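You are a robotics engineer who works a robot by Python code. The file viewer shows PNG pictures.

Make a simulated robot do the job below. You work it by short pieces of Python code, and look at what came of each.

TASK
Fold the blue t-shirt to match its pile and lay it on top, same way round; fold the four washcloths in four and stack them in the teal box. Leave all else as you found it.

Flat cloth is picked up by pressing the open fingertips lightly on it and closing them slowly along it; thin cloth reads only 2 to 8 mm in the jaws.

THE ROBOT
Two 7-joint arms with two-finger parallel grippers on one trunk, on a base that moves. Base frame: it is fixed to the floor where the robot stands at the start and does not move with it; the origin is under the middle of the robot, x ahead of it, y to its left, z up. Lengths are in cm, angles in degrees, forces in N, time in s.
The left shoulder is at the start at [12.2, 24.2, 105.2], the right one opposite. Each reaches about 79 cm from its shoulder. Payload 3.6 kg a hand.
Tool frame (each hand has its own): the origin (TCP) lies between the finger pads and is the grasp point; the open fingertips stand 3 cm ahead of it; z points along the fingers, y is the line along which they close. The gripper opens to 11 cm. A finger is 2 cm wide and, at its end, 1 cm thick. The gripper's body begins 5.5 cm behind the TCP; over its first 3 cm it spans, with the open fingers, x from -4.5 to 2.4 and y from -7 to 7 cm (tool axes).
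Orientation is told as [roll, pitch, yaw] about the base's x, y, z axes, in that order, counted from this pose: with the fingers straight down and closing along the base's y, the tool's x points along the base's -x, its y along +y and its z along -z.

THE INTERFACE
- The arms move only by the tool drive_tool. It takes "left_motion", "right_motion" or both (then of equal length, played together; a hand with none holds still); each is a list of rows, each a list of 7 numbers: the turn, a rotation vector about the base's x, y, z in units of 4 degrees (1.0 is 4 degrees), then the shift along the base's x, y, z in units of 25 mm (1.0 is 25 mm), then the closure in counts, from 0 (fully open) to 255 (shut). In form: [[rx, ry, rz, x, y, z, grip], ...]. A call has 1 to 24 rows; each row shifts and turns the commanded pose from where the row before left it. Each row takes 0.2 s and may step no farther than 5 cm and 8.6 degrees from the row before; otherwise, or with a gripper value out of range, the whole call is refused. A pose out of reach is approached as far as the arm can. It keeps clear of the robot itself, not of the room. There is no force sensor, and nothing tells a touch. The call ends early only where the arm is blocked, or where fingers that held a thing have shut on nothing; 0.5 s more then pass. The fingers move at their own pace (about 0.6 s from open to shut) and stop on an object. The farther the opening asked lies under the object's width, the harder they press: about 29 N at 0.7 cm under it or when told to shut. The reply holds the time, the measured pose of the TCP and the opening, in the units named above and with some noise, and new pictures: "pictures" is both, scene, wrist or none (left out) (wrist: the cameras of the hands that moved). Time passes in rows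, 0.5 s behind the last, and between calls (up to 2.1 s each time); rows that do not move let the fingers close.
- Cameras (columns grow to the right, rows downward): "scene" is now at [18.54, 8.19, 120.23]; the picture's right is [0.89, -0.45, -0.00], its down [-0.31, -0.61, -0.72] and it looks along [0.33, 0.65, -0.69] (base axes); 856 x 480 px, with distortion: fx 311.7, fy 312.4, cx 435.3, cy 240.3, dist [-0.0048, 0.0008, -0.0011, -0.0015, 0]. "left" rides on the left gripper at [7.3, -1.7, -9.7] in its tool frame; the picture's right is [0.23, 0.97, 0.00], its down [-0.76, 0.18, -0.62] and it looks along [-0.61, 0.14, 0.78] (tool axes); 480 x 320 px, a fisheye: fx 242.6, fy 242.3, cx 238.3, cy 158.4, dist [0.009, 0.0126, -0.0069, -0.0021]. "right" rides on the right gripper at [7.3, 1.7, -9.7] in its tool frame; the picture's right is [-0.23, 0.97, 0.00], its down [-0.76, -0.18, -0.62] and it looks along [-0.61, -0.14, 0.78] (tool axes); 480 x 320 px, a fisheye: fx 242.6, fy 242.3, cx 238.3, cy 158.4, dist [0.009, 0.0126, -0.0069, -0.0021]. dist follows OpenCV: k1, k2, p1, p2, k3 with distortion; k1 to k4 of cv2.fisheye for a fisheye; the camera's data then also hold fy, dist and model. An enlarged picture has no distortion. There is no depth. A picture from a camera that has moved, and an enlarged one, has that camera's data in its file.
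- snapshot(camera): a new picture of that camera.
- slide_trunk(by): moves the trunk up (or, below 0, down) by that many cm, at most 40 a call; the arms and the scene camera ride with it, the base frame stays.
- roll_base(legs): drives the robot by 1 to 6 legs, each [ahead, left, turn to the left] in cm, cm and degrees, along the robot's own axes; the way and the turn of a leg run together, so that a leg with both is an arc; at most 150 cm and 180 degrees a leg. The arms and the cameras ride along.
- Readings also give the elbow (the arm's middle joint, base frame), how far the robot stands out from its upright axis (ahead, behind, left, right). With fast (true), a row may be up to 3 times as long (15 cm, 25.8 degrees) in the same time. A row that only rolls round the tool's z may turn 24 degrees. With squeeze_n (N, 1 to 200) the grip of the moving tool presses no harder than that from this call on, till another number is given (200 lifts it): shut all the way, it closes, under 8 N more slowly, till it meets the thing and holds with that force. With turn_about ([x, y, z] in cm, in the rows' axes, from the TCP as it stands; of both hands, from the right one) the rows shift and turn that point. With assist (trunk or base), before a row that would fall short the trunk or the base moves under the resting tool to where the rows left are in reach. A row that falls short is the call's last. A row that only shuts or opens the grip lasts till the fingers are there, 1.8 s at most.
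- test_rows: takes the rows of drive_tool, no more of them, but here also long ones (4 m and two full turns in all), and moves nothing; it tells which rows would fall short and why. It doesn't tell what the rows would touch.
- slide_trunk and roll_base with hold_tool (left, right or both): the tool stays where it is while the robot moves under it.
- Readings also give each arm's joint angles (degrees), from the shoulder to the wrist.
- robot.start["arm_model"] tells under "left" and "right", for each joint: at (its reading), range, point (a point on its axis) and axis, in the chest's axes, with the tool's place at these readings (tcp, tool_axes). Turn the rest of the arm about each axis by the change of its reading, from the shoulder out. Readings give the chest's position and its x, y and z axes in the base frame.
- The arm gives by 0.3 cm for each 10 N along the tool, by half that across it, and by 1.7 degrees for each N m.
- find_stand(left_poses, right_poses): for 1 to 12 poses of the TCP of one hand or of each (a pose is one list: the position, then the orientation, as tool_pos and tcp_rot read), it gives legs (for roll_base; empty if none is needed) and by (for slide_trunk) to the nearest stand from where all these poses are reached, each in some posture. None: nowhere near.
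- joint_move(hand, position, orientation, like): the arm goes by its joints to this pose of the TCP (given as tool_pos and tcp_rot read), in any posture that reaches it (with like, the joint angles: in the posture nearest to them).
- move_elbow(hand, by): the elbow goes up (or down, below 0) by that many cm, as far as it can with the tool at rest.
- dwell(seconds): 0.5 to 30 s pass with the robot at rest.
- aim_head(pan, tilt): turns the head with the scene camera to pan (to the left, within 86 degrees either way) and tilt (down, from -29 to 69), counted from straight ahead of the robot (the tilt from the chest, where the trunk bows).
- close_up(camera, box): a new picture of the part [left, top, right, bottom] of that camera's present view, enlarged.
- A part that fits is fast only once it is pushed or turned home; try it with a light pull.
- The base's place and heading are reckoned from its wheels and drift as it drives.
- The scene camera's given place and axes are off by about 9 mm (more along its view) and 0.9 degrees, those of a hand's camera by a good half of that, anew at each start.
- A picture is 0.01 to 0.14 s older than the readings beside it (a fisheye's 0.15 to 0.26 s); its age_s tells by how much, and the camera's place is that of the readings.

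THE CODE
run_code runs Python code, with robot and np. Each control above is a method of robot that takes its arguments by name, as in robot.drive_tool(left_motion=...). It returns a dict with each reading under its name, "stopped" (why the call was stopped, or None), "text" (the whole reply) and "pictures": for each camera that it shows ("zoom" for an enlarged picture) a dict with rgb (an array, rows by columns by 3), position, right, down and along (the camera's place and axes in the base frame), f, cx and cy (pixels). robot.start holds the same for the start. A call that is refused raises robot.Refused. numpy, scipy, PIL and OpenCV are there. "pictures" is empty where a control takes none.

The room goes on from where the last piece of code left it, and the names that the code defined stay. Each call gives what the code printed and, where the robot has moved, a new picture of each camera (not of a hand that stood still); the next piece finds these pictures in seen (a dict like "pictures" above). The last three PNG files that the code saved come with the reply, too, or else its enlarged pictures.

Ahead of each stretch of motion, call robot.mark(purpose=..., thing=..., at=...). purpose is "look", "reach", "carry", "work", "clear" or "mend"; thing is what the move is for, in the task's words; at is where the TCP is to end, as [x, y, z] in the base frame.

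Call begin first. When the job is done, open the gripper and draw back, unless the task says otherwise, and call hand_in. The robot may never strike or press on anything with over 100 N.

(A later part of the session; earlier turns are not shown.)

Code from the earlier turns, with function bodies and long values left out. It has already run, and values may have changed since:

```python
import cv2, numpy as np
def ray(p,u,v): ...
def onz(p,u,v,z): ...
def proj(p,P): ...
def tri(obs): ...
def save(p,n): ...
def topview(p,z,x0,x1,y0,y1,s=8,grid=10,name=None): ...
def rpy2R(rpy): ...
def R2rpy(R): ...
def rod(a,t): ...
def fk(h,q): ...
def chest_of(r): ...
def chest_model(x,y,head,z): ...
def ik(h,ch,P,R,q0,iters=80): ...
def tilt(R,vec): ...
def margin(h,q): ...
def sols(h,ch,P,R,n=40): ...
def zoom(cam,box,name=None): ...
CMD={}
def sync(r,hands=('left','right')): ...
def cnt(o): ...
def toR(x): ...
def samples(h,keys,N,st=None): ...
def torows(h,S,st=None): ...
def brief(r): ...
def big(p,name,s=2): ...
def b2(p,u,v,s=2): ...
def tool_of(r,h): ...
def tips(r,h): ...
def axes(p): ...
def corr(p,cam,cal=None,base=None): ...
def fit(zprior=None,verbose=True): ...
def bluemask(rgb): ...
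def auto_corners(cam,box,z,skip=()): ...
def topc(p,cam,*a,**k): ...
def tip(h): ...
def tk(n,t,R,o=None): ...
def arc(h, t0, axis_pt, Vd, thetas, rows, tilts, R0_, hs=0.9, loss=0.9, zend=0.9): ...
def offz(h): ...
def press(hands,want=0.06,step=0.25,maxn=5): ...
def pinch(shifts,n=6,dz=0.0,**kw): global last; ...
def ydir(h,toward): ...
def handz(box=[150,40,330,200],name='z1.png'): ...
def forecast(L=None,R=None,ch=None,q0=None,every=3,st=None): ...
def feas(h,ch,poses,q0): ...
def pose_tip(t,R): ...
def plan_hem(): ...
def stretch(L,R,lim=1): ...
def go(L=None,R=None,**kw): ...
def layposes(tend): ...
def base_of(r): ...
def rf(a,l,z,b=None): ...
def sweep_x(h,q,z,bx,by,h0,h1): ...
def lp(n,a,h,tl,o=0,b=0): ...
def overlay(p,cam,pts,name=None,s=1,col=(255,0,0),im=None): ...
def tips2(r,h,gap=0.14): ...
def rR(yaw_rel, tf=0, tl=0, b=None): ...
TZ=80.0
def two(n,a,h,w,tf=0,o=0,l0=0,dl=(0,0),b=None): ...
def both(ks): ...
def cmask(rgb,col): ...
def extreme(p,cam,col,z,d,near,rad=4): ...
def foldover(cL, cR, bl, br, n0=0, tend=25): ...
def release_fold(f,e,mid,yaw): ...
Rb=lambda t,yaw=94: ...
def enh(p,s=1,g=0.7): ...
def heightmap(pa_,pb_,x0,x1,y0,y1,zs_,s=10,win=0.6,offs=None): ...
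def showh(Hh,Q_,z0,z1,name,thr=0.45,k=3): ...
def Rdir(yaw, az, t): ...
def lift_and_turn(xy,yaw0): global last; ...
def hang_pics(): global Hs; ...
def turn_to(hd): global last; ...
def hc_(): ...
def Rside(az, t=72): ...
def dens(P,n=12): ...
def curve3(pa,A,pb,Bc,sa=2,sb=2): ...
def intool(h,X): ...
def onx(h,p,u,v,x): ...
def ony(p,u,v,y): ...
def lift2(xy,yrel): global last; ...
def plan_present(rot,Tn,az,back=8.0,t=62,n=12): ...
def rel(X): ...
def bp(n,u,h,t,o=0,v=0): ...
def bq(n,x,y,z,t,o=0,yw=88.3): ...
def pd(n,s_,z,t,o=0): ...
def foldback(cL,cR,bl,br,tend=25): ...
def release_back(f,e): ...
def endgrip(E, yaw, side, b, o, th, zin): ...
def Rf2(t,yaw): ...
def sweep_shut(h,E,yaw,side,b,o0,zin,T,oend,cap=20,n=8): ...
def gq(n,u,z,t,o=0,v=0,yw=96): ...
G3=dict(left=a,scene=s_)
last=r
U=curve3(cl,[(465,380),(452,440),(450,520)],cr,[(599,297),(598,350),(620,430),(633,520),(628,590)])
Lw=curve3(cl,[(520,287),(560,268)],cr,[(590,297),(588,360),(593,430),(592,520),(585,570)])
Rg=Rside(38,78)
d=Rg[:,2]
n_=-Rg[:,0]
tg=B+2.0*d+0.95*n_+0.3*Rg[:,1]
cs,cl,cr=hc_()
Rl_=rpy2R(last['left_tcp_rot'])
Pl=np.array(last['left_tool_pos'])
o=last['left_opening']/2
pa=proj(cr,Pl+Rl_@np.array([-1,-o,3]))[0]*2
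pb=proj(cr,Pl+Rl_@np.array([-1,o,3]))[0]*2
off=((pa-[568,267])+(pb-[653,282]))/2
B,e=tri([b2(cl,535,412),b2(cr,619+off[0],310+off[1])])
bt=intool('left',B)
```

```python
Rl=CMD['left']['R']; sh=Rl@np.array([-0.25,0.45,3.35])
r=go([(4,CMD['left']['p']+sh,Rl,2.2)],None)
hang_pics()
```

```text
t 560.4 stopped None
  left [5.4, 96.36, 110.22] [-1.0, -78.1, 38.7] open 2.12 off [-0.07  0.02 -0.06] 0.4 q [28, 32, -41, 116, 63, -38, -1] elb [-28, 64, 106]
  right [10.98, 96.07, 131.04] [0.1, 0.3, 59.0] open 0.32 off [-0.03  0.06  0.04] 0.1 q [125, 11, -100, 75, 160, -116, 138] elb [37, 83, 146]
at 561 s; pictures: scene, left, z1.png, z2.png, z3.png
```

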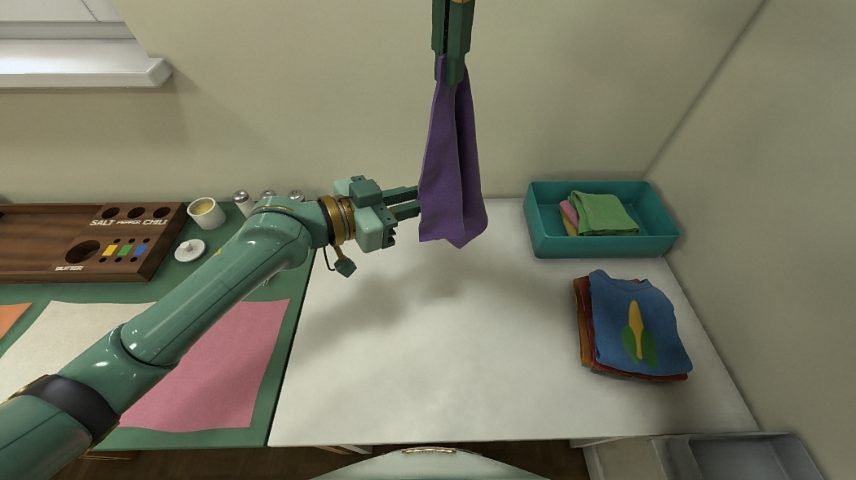

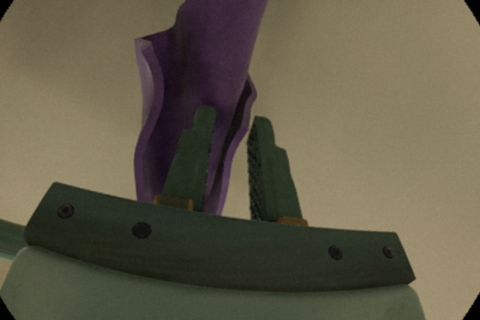

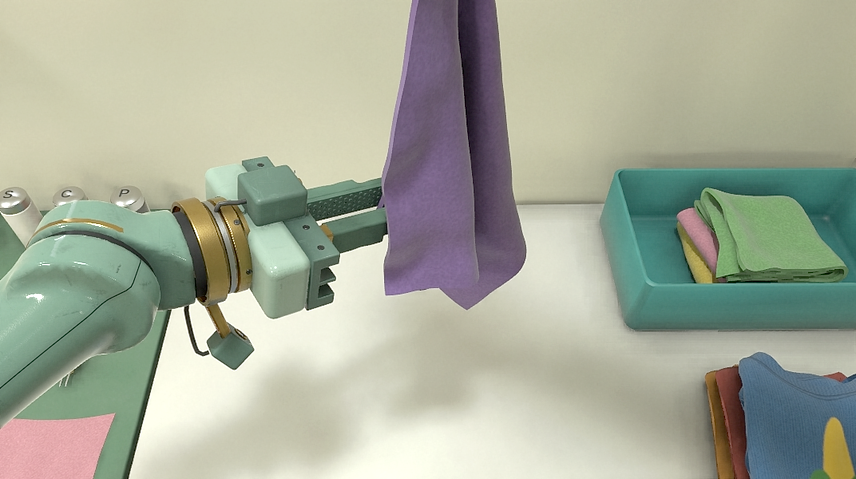

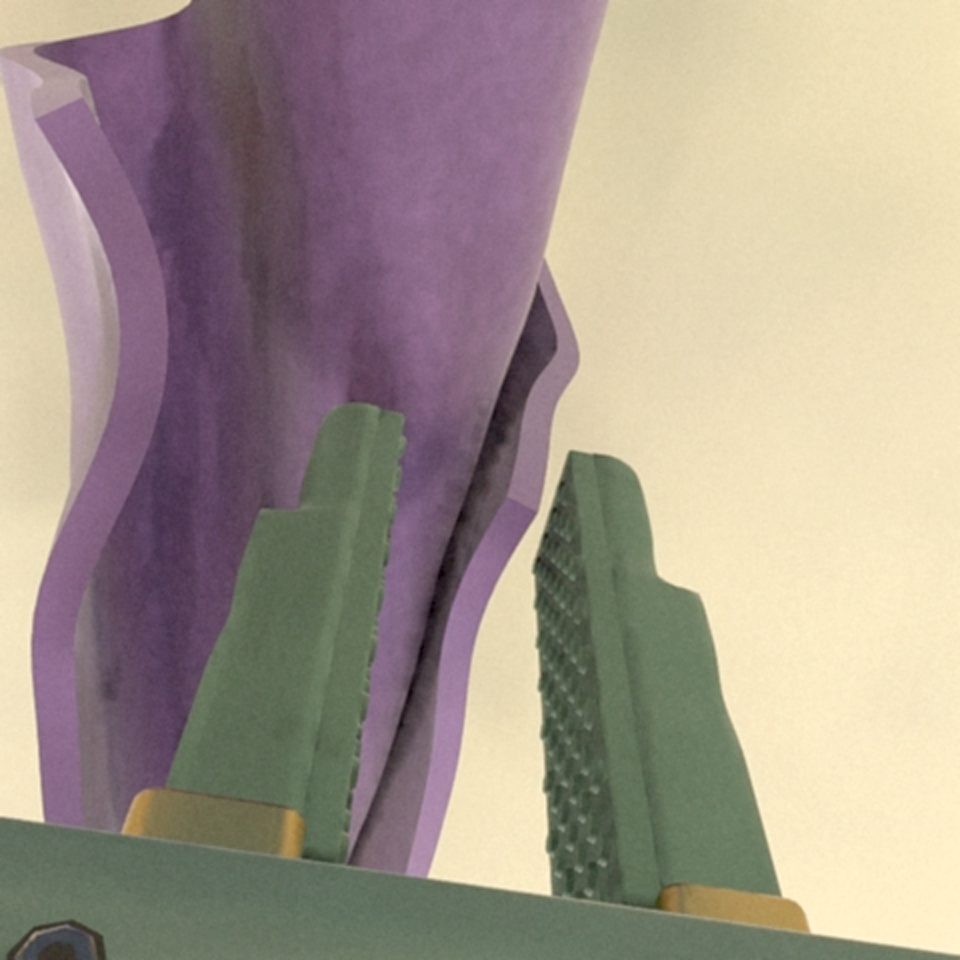

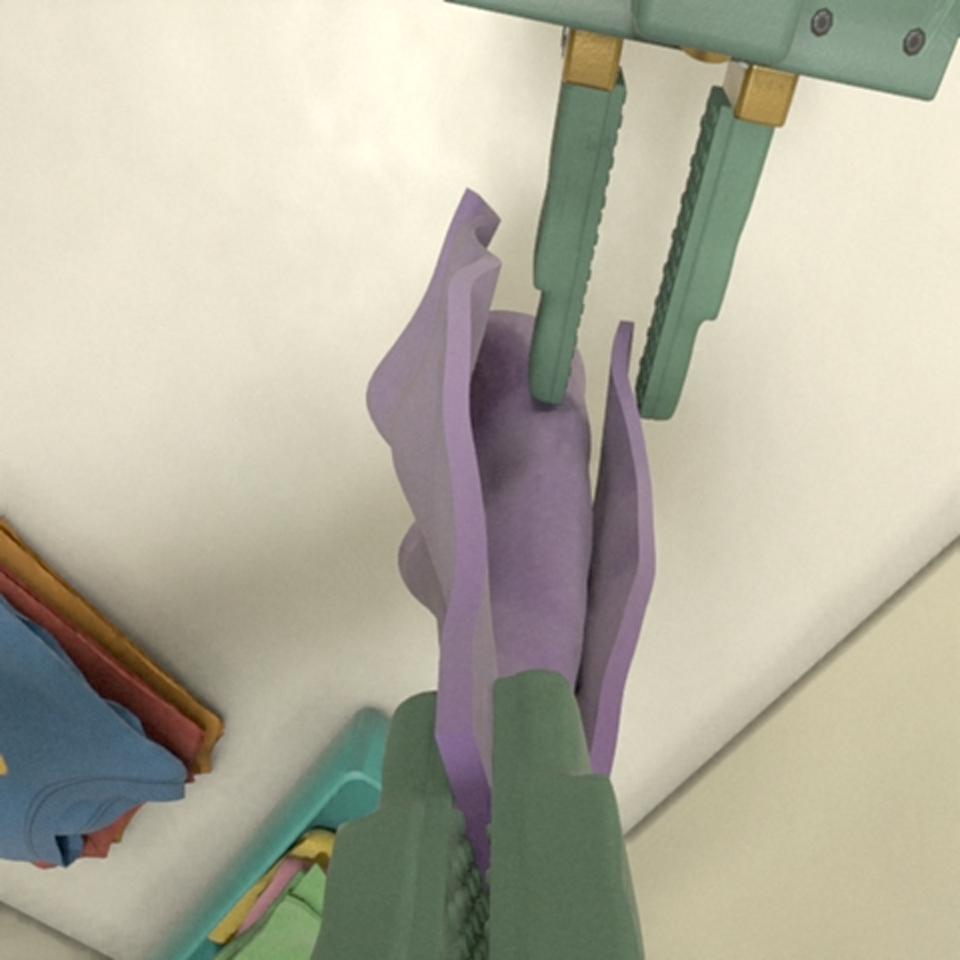

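```python
Rl=CMD['left']['R']
r=pinch({'left':Rl@np.array([0,0.3,-0.15])},n=3)
if 0.15<r['left_opening']<0.45:
    kl=[tk(8,[1.0,96.3,108.5],Rdir(20,22,40),0),tk(17,rf(48,11,110),rR(-90),0)]
    kr=[tk(8,[16,97.5,121],rR(25),0),tk(17,rf(48,-11,110),rR(90),0)]
    q=forecast(kl,kr,every=8)
    SL=samples('left',kl,17); SR=samples('right',kr,17)
    dist=np.linalg.norm((SL[0]+3*SL[1][:,:,2])-(SR[0]+3*SR[1][:,:,2]),axis=1); print(np.round(dist,1))
    t_=go(kl,kr,test=True); print(t_['text'][:200])
    if dist.max()<23 and 'short' not in t_['text']:
        robot.mark(purpose='work',thing='purple washcloth',at=[float(v) for v in kl[-1][1]])
        r=go(kl,kr)
        a=zoom('left',[140,40,360,240]); b=zoom('right',[120,40,340,240]); s_=zoom('scene',[280,120,600,330])
        save(enh(a,2),'z2.png'); save(enh(b,2),'z3.png'); save(enh(s_,2),'z1.png')
ga,gs=corr(G3['left'],'left'),corr(G3['scene'],'scene')
for nm,ua,us in (('nose near',(220,262),(1175,325)),('L4 corner',(572,320),(878,582)),('L3 corner',(626,340),(840,684)),('far-left top',(488,640),(507,462))):
    X,e=tri([b2(ga,*ua),b2(gs,*us)]); print(nm,np.round(X,1),e)
Hh,Q_=heightmap(ga,gs,43,63,108,128,np.arange(83,92,0.15))
for y in (112,114,116,118,120,122,124): print(y,[(round(float(Hh[int((128-y)*10),int((x-43)*10)]),1) if Q_[int((128-y)*10),int((x-43)*10)]>0.4 else None) for x in (47,49,51,53,55,57,58.5)])
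```

```text
t 561.6 stopped None
  left [5.13, 96.5, 110.2] [-1.3, -78.0, 39.5] open 0.27 off [-0.04  0.01 -0.11] 0.4 q [28, 32, -40, 116, 63, -38, 0] elb [-28, 64, 106]
  right [10.99, 96.07, 131.04] [0.1, 0.3, 59.0] open 0.32 off [-0.02  0.06  0.04] 0.1 q [125, 11, -100, 75, 160, -116, 138] elb [37, 83, 146]
left 8 [ 60  41 -56 110 103 -81   6] err 0.0 elbow [-33.  72. 118.]
left 16 [  86   28  -77   94  126 -120   17] err 0.0 elbow [-27.  80. 127.]
left 17 [  88   27  -79   93  127 -122   17] err 0.0 elbow [-26.  80. 128.]
left elbow max x -26.1 min z 107.2
right 8 [ 105   21  -83   86  145 -126   87] err 0.0 elbow [ 42.  86. 137.]
right 16 [  79   24  -67   93  129 -138   31] err 0.0 elbow [ 44.  86. 124.]
right 17 [  78   24  -66   93  129 -139   27] err 0.0 elbow [ 44.  85. 124.]
right elbow max x 44.0 min z 123.7
[18.8 18.7 18.5 18.5 18.6 18.9 19.3 19.6 19.6 19.6 19.7 20.  20.4 20.8 21.3 21.8 22. ]
left max step 1.0 max turn 5.7
right max step 1.6 max turn 8.3
every row is in reach
every row is in reach
t 565.7 stopped None
  left [-2.69, 96.57, 112.96] [0.0, 0.0, 4.8] open 0.27 off [-0.08  0.03 -0.04] 0.3 q [88, 27, -80, 93, 127, -121, 17] elb [-26, 80, 128]
  right [19.3, 98.23, 112.99] [-0.3, -0.2, -175.3] open 0.32 off [-0.02 -0.04 -0.01] 0.4 q [77, 24, -64, 94, 129, -141, 28] elb [44, 85, 123]
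nose near [ 59.6 111.   87.8] [0.25, 0.25]
L4 corner [ 47.5 110.2  88.1] [0.14, 0.14]
L3 corner [ 45.4 110.7  85.9] [0.19, 0.19]
far-left top [ 46.7 123.8  87.3] [0.65, 0.65]
offset -0.48 score 0.446
112 [88.3, None, 87.5, 85.0, 87.4, 85.1, 91.9]
114 [88.4, 88.3, None, None, None, None, None]
116 [88.4, None, None, 86.5, 86.5, 86.6, 86.2]
118 [85.1, None, None, 86.5, 86.5, 86.5, None]
120 [88.1, None, None, 86.6, 86.6, None, None]
122 [None, None, None, None, 86.8, None, 85.4]
124 [None, 87.4, 86.8, 86.5, 86.5, None, 84.8]
at 566 s; pictures: scene, right, left, z2.png, z3.png, z1.png
```

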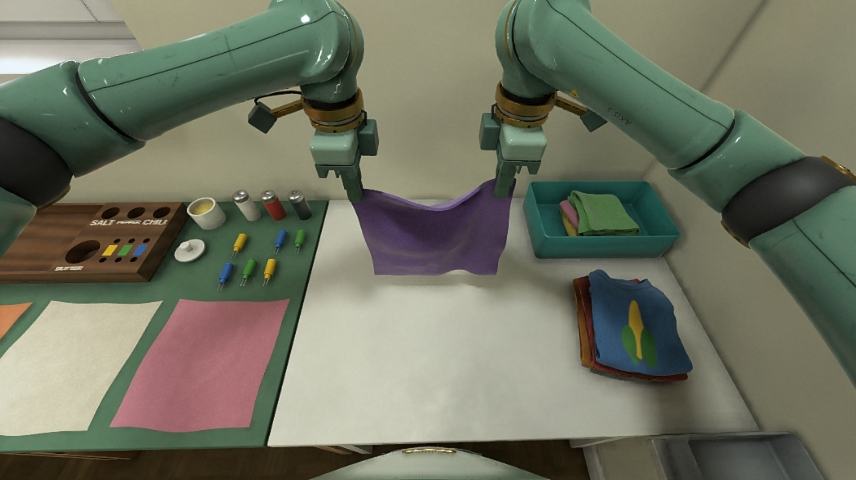

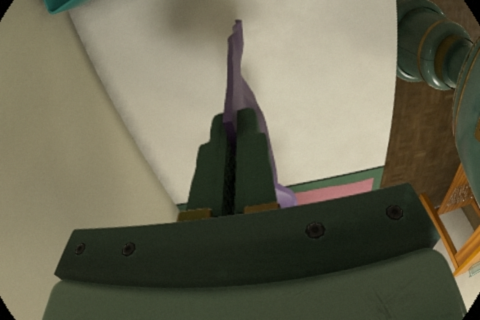

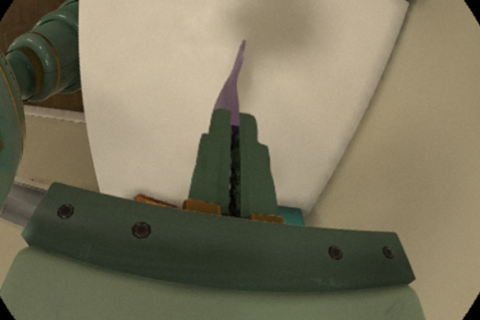

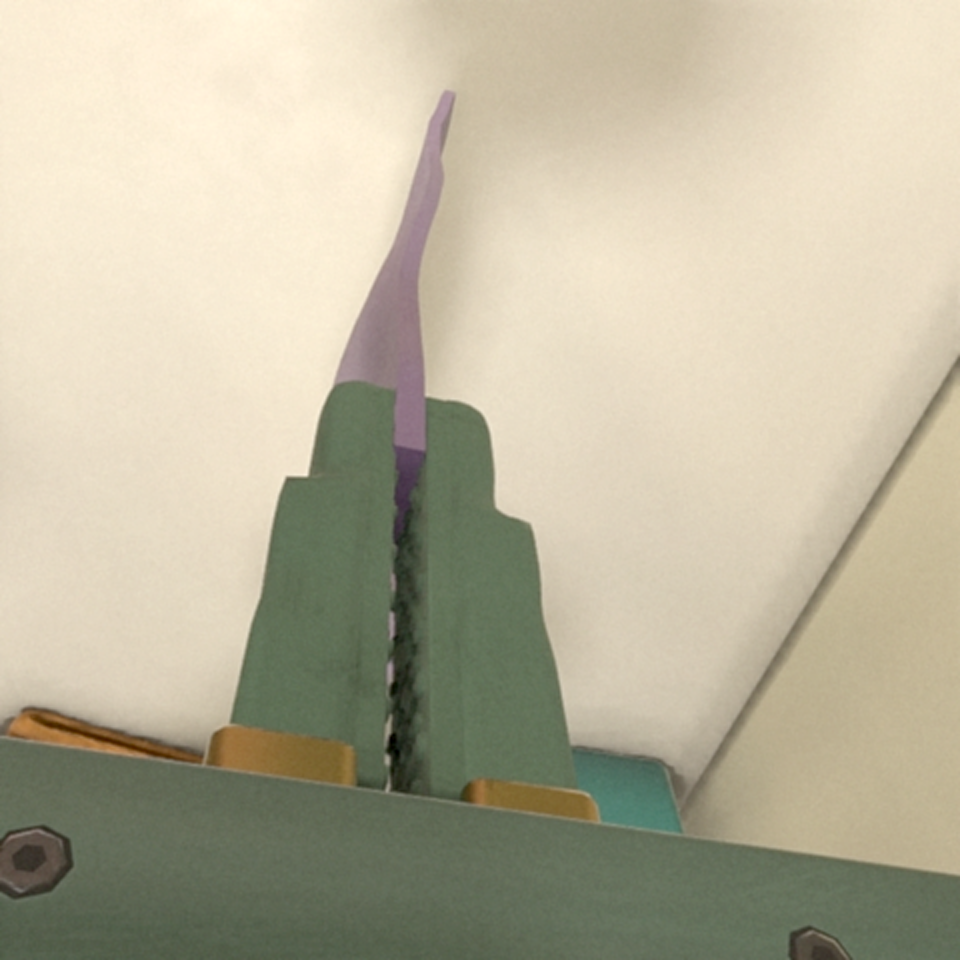

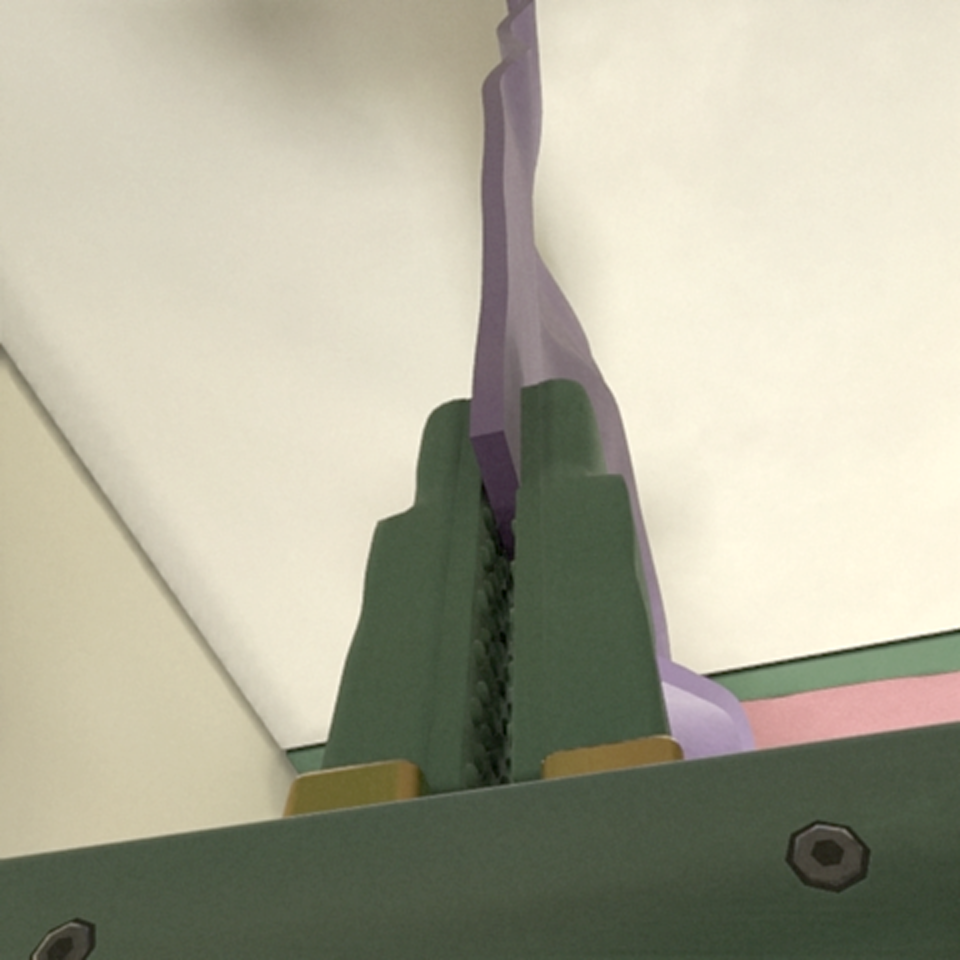

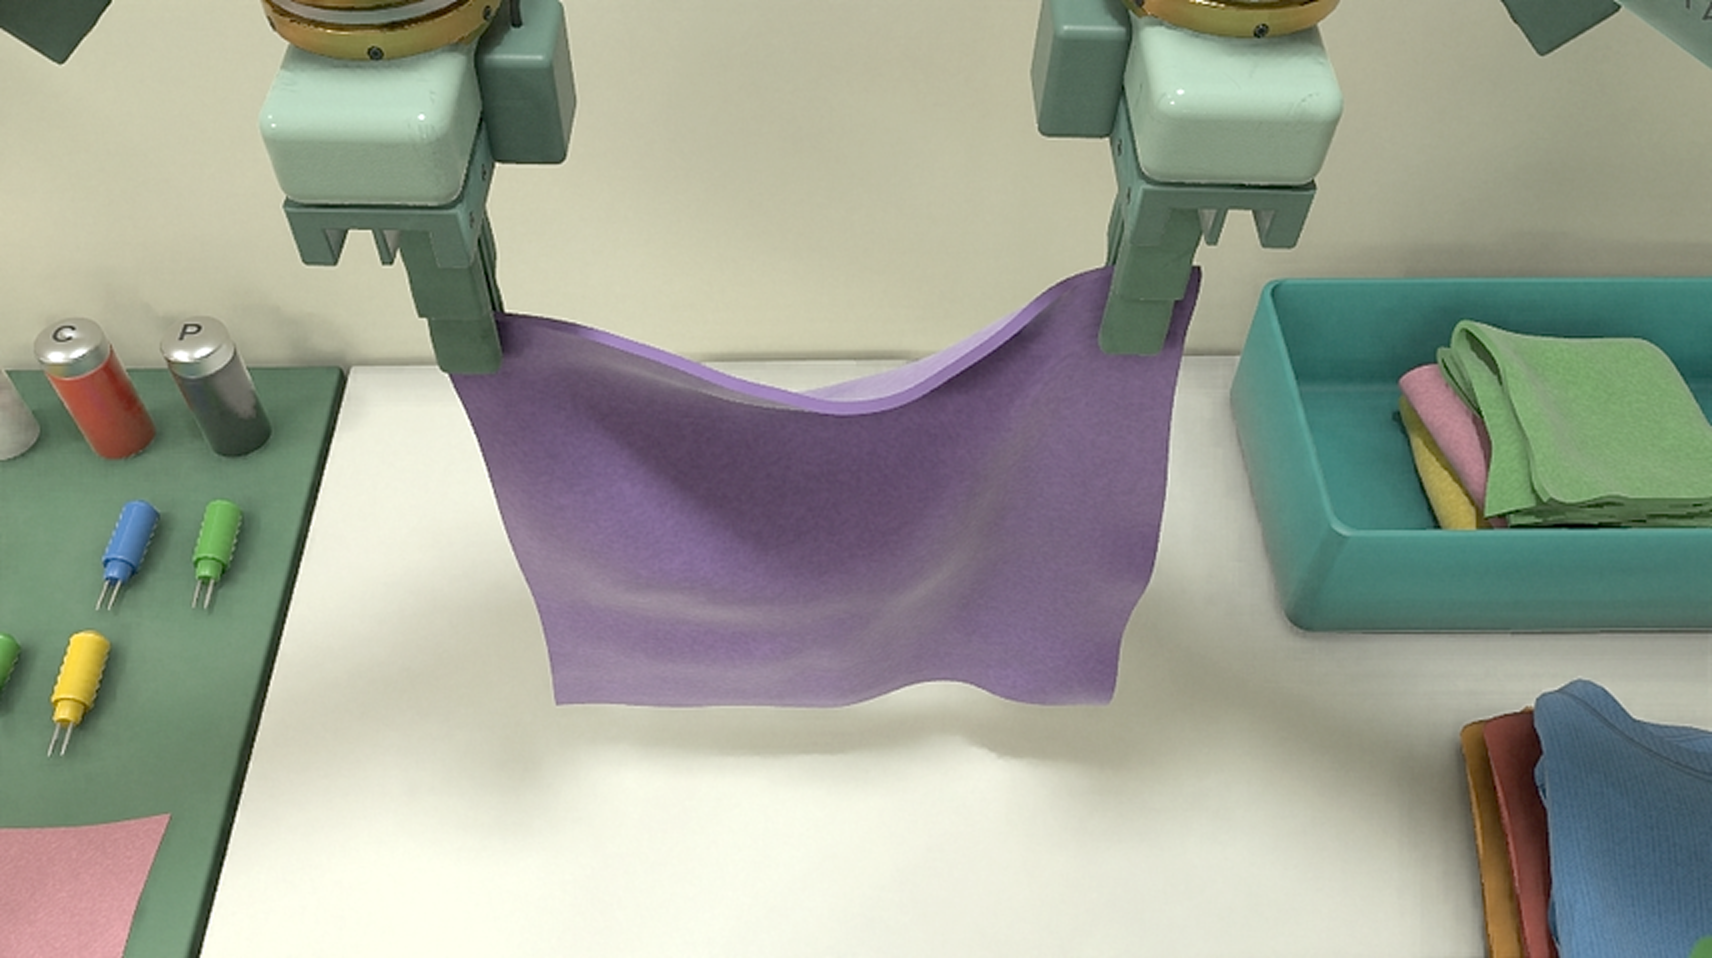

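```python
ca,cb=corr(a,'left'),corr(b,'right')
for x in (0.7,1.0): print(x,onx('left',*b2(ca,410,449),x))
for x in (1.5,1.8,2.1): print(x,onx('right',*b2(cb,488,433),x))
w=24.2
def two2(n,aa,h,l0): return tk(n,rf(aa,l0+w/2,TZ+0.3+h+0.5),rR(-90),0), tk(n,rf(aa,l0-w/2,TZ-0.1+h-0.5),rR(90),0)
kl,kr=both([two2(9,35,28.7,-2.5),two2(11,37.5,25.5,-2.5),two2(14,43.5,20.2,-2.5),two2(17,50,15.2,-2.5),two2(20,54.5,11.6,-2.5)])
q=forecast(kl,kr,every=5); t_=go(kl,kr,test=True); print(t_['text'][:300])
if 'short' not in t_['text']:
    robot.mark(purpose='work',thing='purple washcloth',at=[float(v) for v in kl[-1][1]])
    r=go(kl,kr)
    a=zoom('left',[40,20,260,240]); b=zoom('right',[220,20,440,240]); s_=zoom('scene',[310,190,570,370])
    save(enh(a,2),'z2.png'); save(enh(b,2),'z3.png'); save(enh(s_,2),'z1.png')
```

```text
0.7 [0.7  0.04 1.8 ]
1.0 [ 1.   -0.02  1.27]
1.5 [ 1.5  -0.05  0.92]
1.8 [1.8  0.05 0.41]
2.1 [ 2.1   0.15 -0.1 ]
left 5 [  90   31  -83  112  129 -118   30] err 0.0 elbow [-28.  79. 129.]
left 10 [  89   32  -85  121  126 -116   37] err 0.0 elbow [-29.  79. 128.]
left 15 [  74   26  -81   95  109 -112   14] err 0.0 elbow [-25.  79. 121.]
left 20 [  69   13  -76   61   97 -103  -12] err 0.0 elbow [-19.  80. 118.]
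left elbow max x -18.8 min z 118.0
right 5 [  76   34  -67  114  133 -137   38] err 0.0 elbow [ 49.  84. 123.]
right 10 [  71   39  -68  125  130 -135   42] err 0.0 elbow [ 51.  82. 121.]
right 15 [  55   28  -57   98  107 -133   15] err 0.0 elbow [ 46.  80. 114.]
right 20 [  54   14  -49   65   83 -117  -16] err 0.0 elbow [ 39.  81. 112.]
right elbow max x 51.6 min z 112.0
left max step 2.85 max turn 0.0
right max step 2.85 max turn 0.0
every row is in reach
every row is in reach
t 571.5 stopped None
  left [-1.54, 103.07, 95.41] [0.2, -0.3, 4.8] open 0.27 off [ 0.19 -0.06  0.01] 0.5 q [68, 13, -76, 62, 97, -103, -11] elb [-19, 80, 118]
  right [22.36, 105.03, 94.0] [0.2, -0.5, -175.3] open 0.32 off [-0.04  0.    0.  ] 0.6 q [55, 14, -51, 65, 84, -116, -16] elb [39, 82, 113]
at 572 s; pictures: scene, right, left, z2.png, z3.png, z1.png
```

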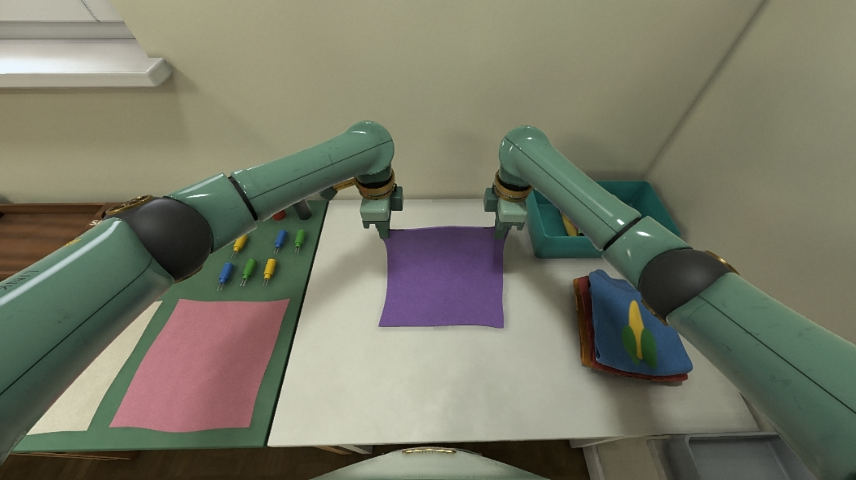

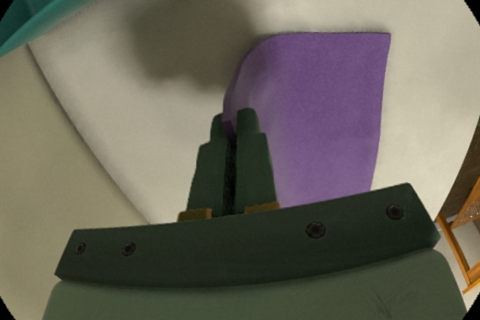

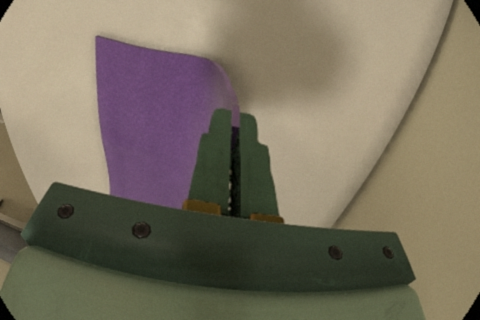

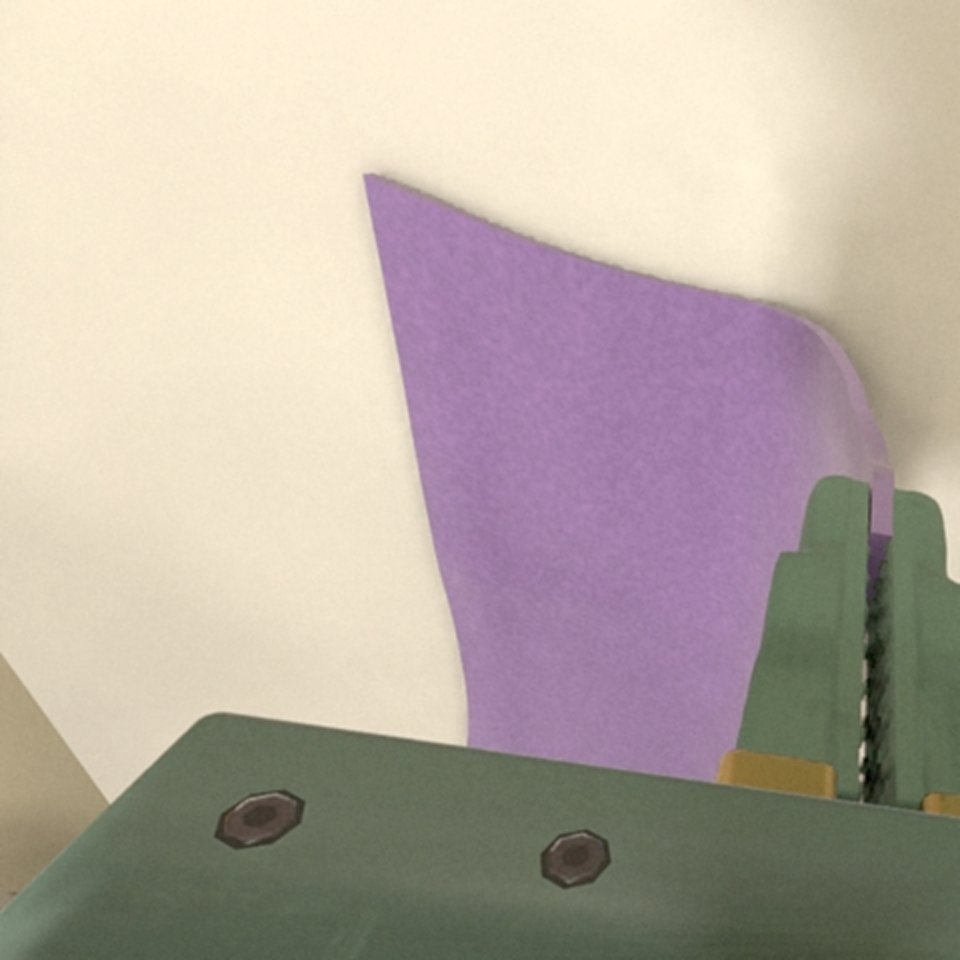

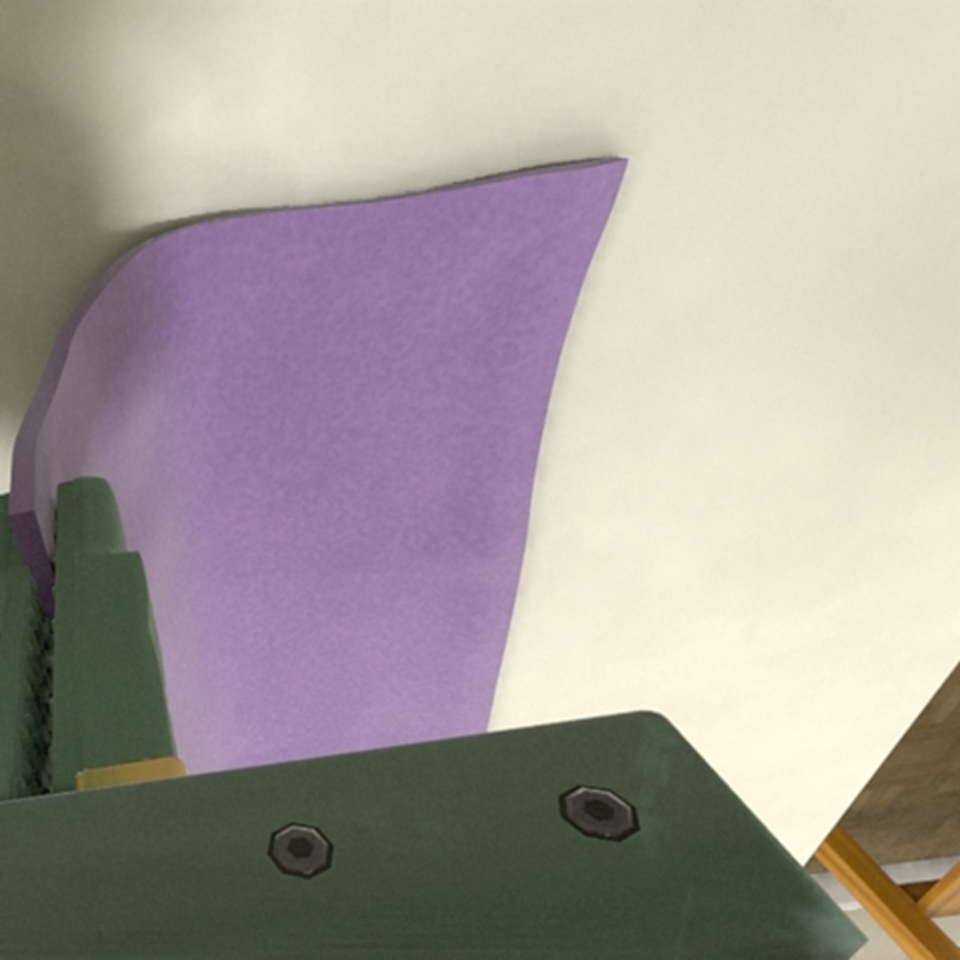

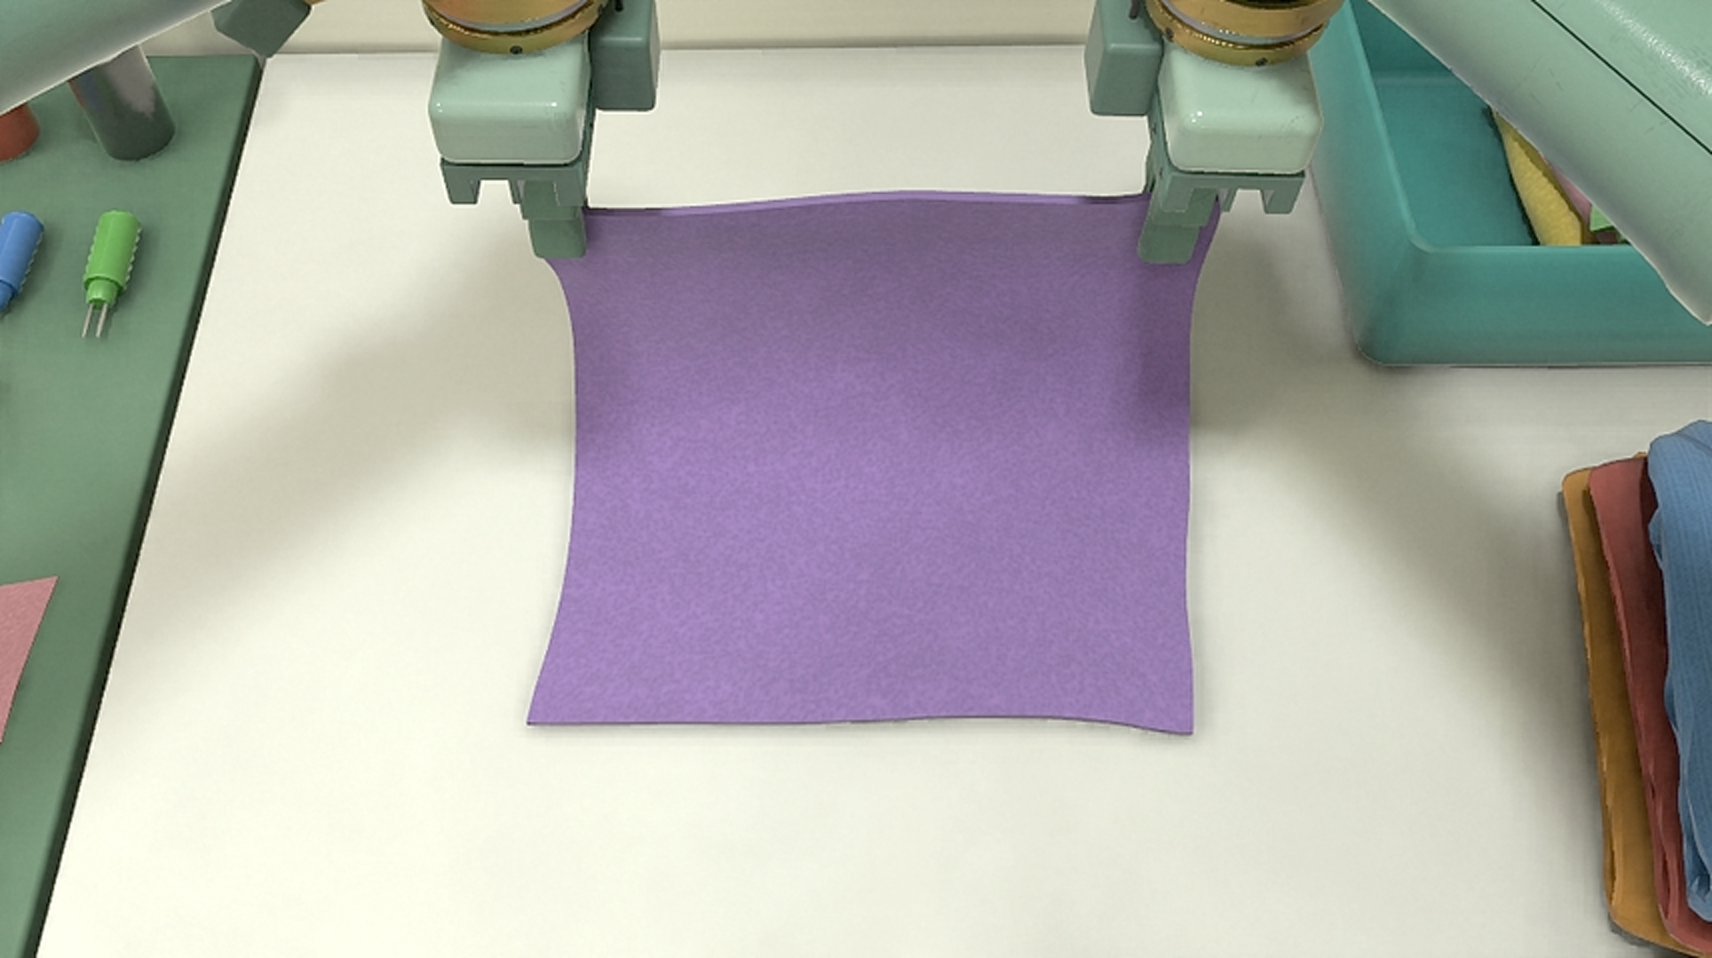

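```python
ca,cb,cs=corr(a,'left'),corr(b,'right'),corr(s_,'scene')
cL2=onz(*b2(ca,364,175),80.6); cR2=onz(*b2(cb,628,159),80.2)
print(cL2,cR2,np.linalg.norm((cL2-cR2)[:2]),'scene',onz(*b2(cs,527,722),80.35),onz(*b2(cs,1193,732),80.35))
kl,kr,fF,fE,yawS=foldback(cL2,cR2,(0.95,1.6),(1.8,2.35)); sep=np.linalg.norm((kl[-1][1]-kr[-1][1])[:2]); print(yawS,sep)
q=forecast(kl,kr,every=4); t_=go(kl,kr,test=True); print(t_['text'][:200])
if 'short' not in t_['text'] and 23.3<sep<24.25:
    robot.mark(purpose='work',thing='purple washcloth',at=[float(v) for v in kl[-1][1]])
    r=go(kl,kr)
    a=zoom('left',[130,30,350,230]); b=zoom('right',[130,30,350,230]); s_=zoom('scene',[340,230,550,370])
    save(enh(a,2),'z2.png'); save(enh(b,2),'z3.png'); save(enh(s_,2),'z1.png')
```

```text
[-1.74 87.55 80.6 ] [24.71 88.72 80.2 ] 26.4792492425321 scene [-1.87 87.41 80.35] [24.8  88.93 80.35]
left start back 13.958373271869727 lat 0.2496689285545835
right start back 14.0459800068679 lat -0.2065819262337272
92.51649098818154 23.74109874488142
left 4 [ 63  23 -80  86  83 -97   0] err 0.0 elbow [-24.  77. 116.]
left 8 [ 51  30 -88 105  54 -91  16] err 0.0 elbow [-27.  72. 111.]
left 11 [ 47  30 -90 104  45 -88  19] err 0.0 elbow [-27.  70. 110.]
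left elbow max x -19.7 min z 109.6
right 4 [  46   23  -54   90   76 -113   -3] err 0.0 elbow [ 44.  78. 110.]
right 8 [ 29  31 -61 107  47 -99   3] err 0.0 elbow [ 48.  70. 106.]
right 11 [ 25  31 -64 106  38 -92   4] err 0.0 elbow [ 49.  69. 105.]
right elbow max x 48.8 min z 104.9
left max step 2.89 max turn 3.3
right max step 2.89 max turn 3.3
every row is in reach
every row is in reach
t 574.6 stopped None
  left [-0.76, 87.91, 84.5] [24.8, -0.2, 2.4] open 0.27 off [ 0.05 -0.02 -0.02] 0.3 q [46, 30, -89, 104, 45, -88, 18] elb [-27, 70, 109]
  right [22.77, 89.66, 84.18] [-25.0, -0.2, -177.3] open 0.32 off [-0.09 -0.06  0.06] 0.3 q [25, 31, -64, 106, 38, -92, 4] elb [49, 69, 105]
at 575 s; pictures: scene, right, left, z2.png, z3.png, z1.png
```

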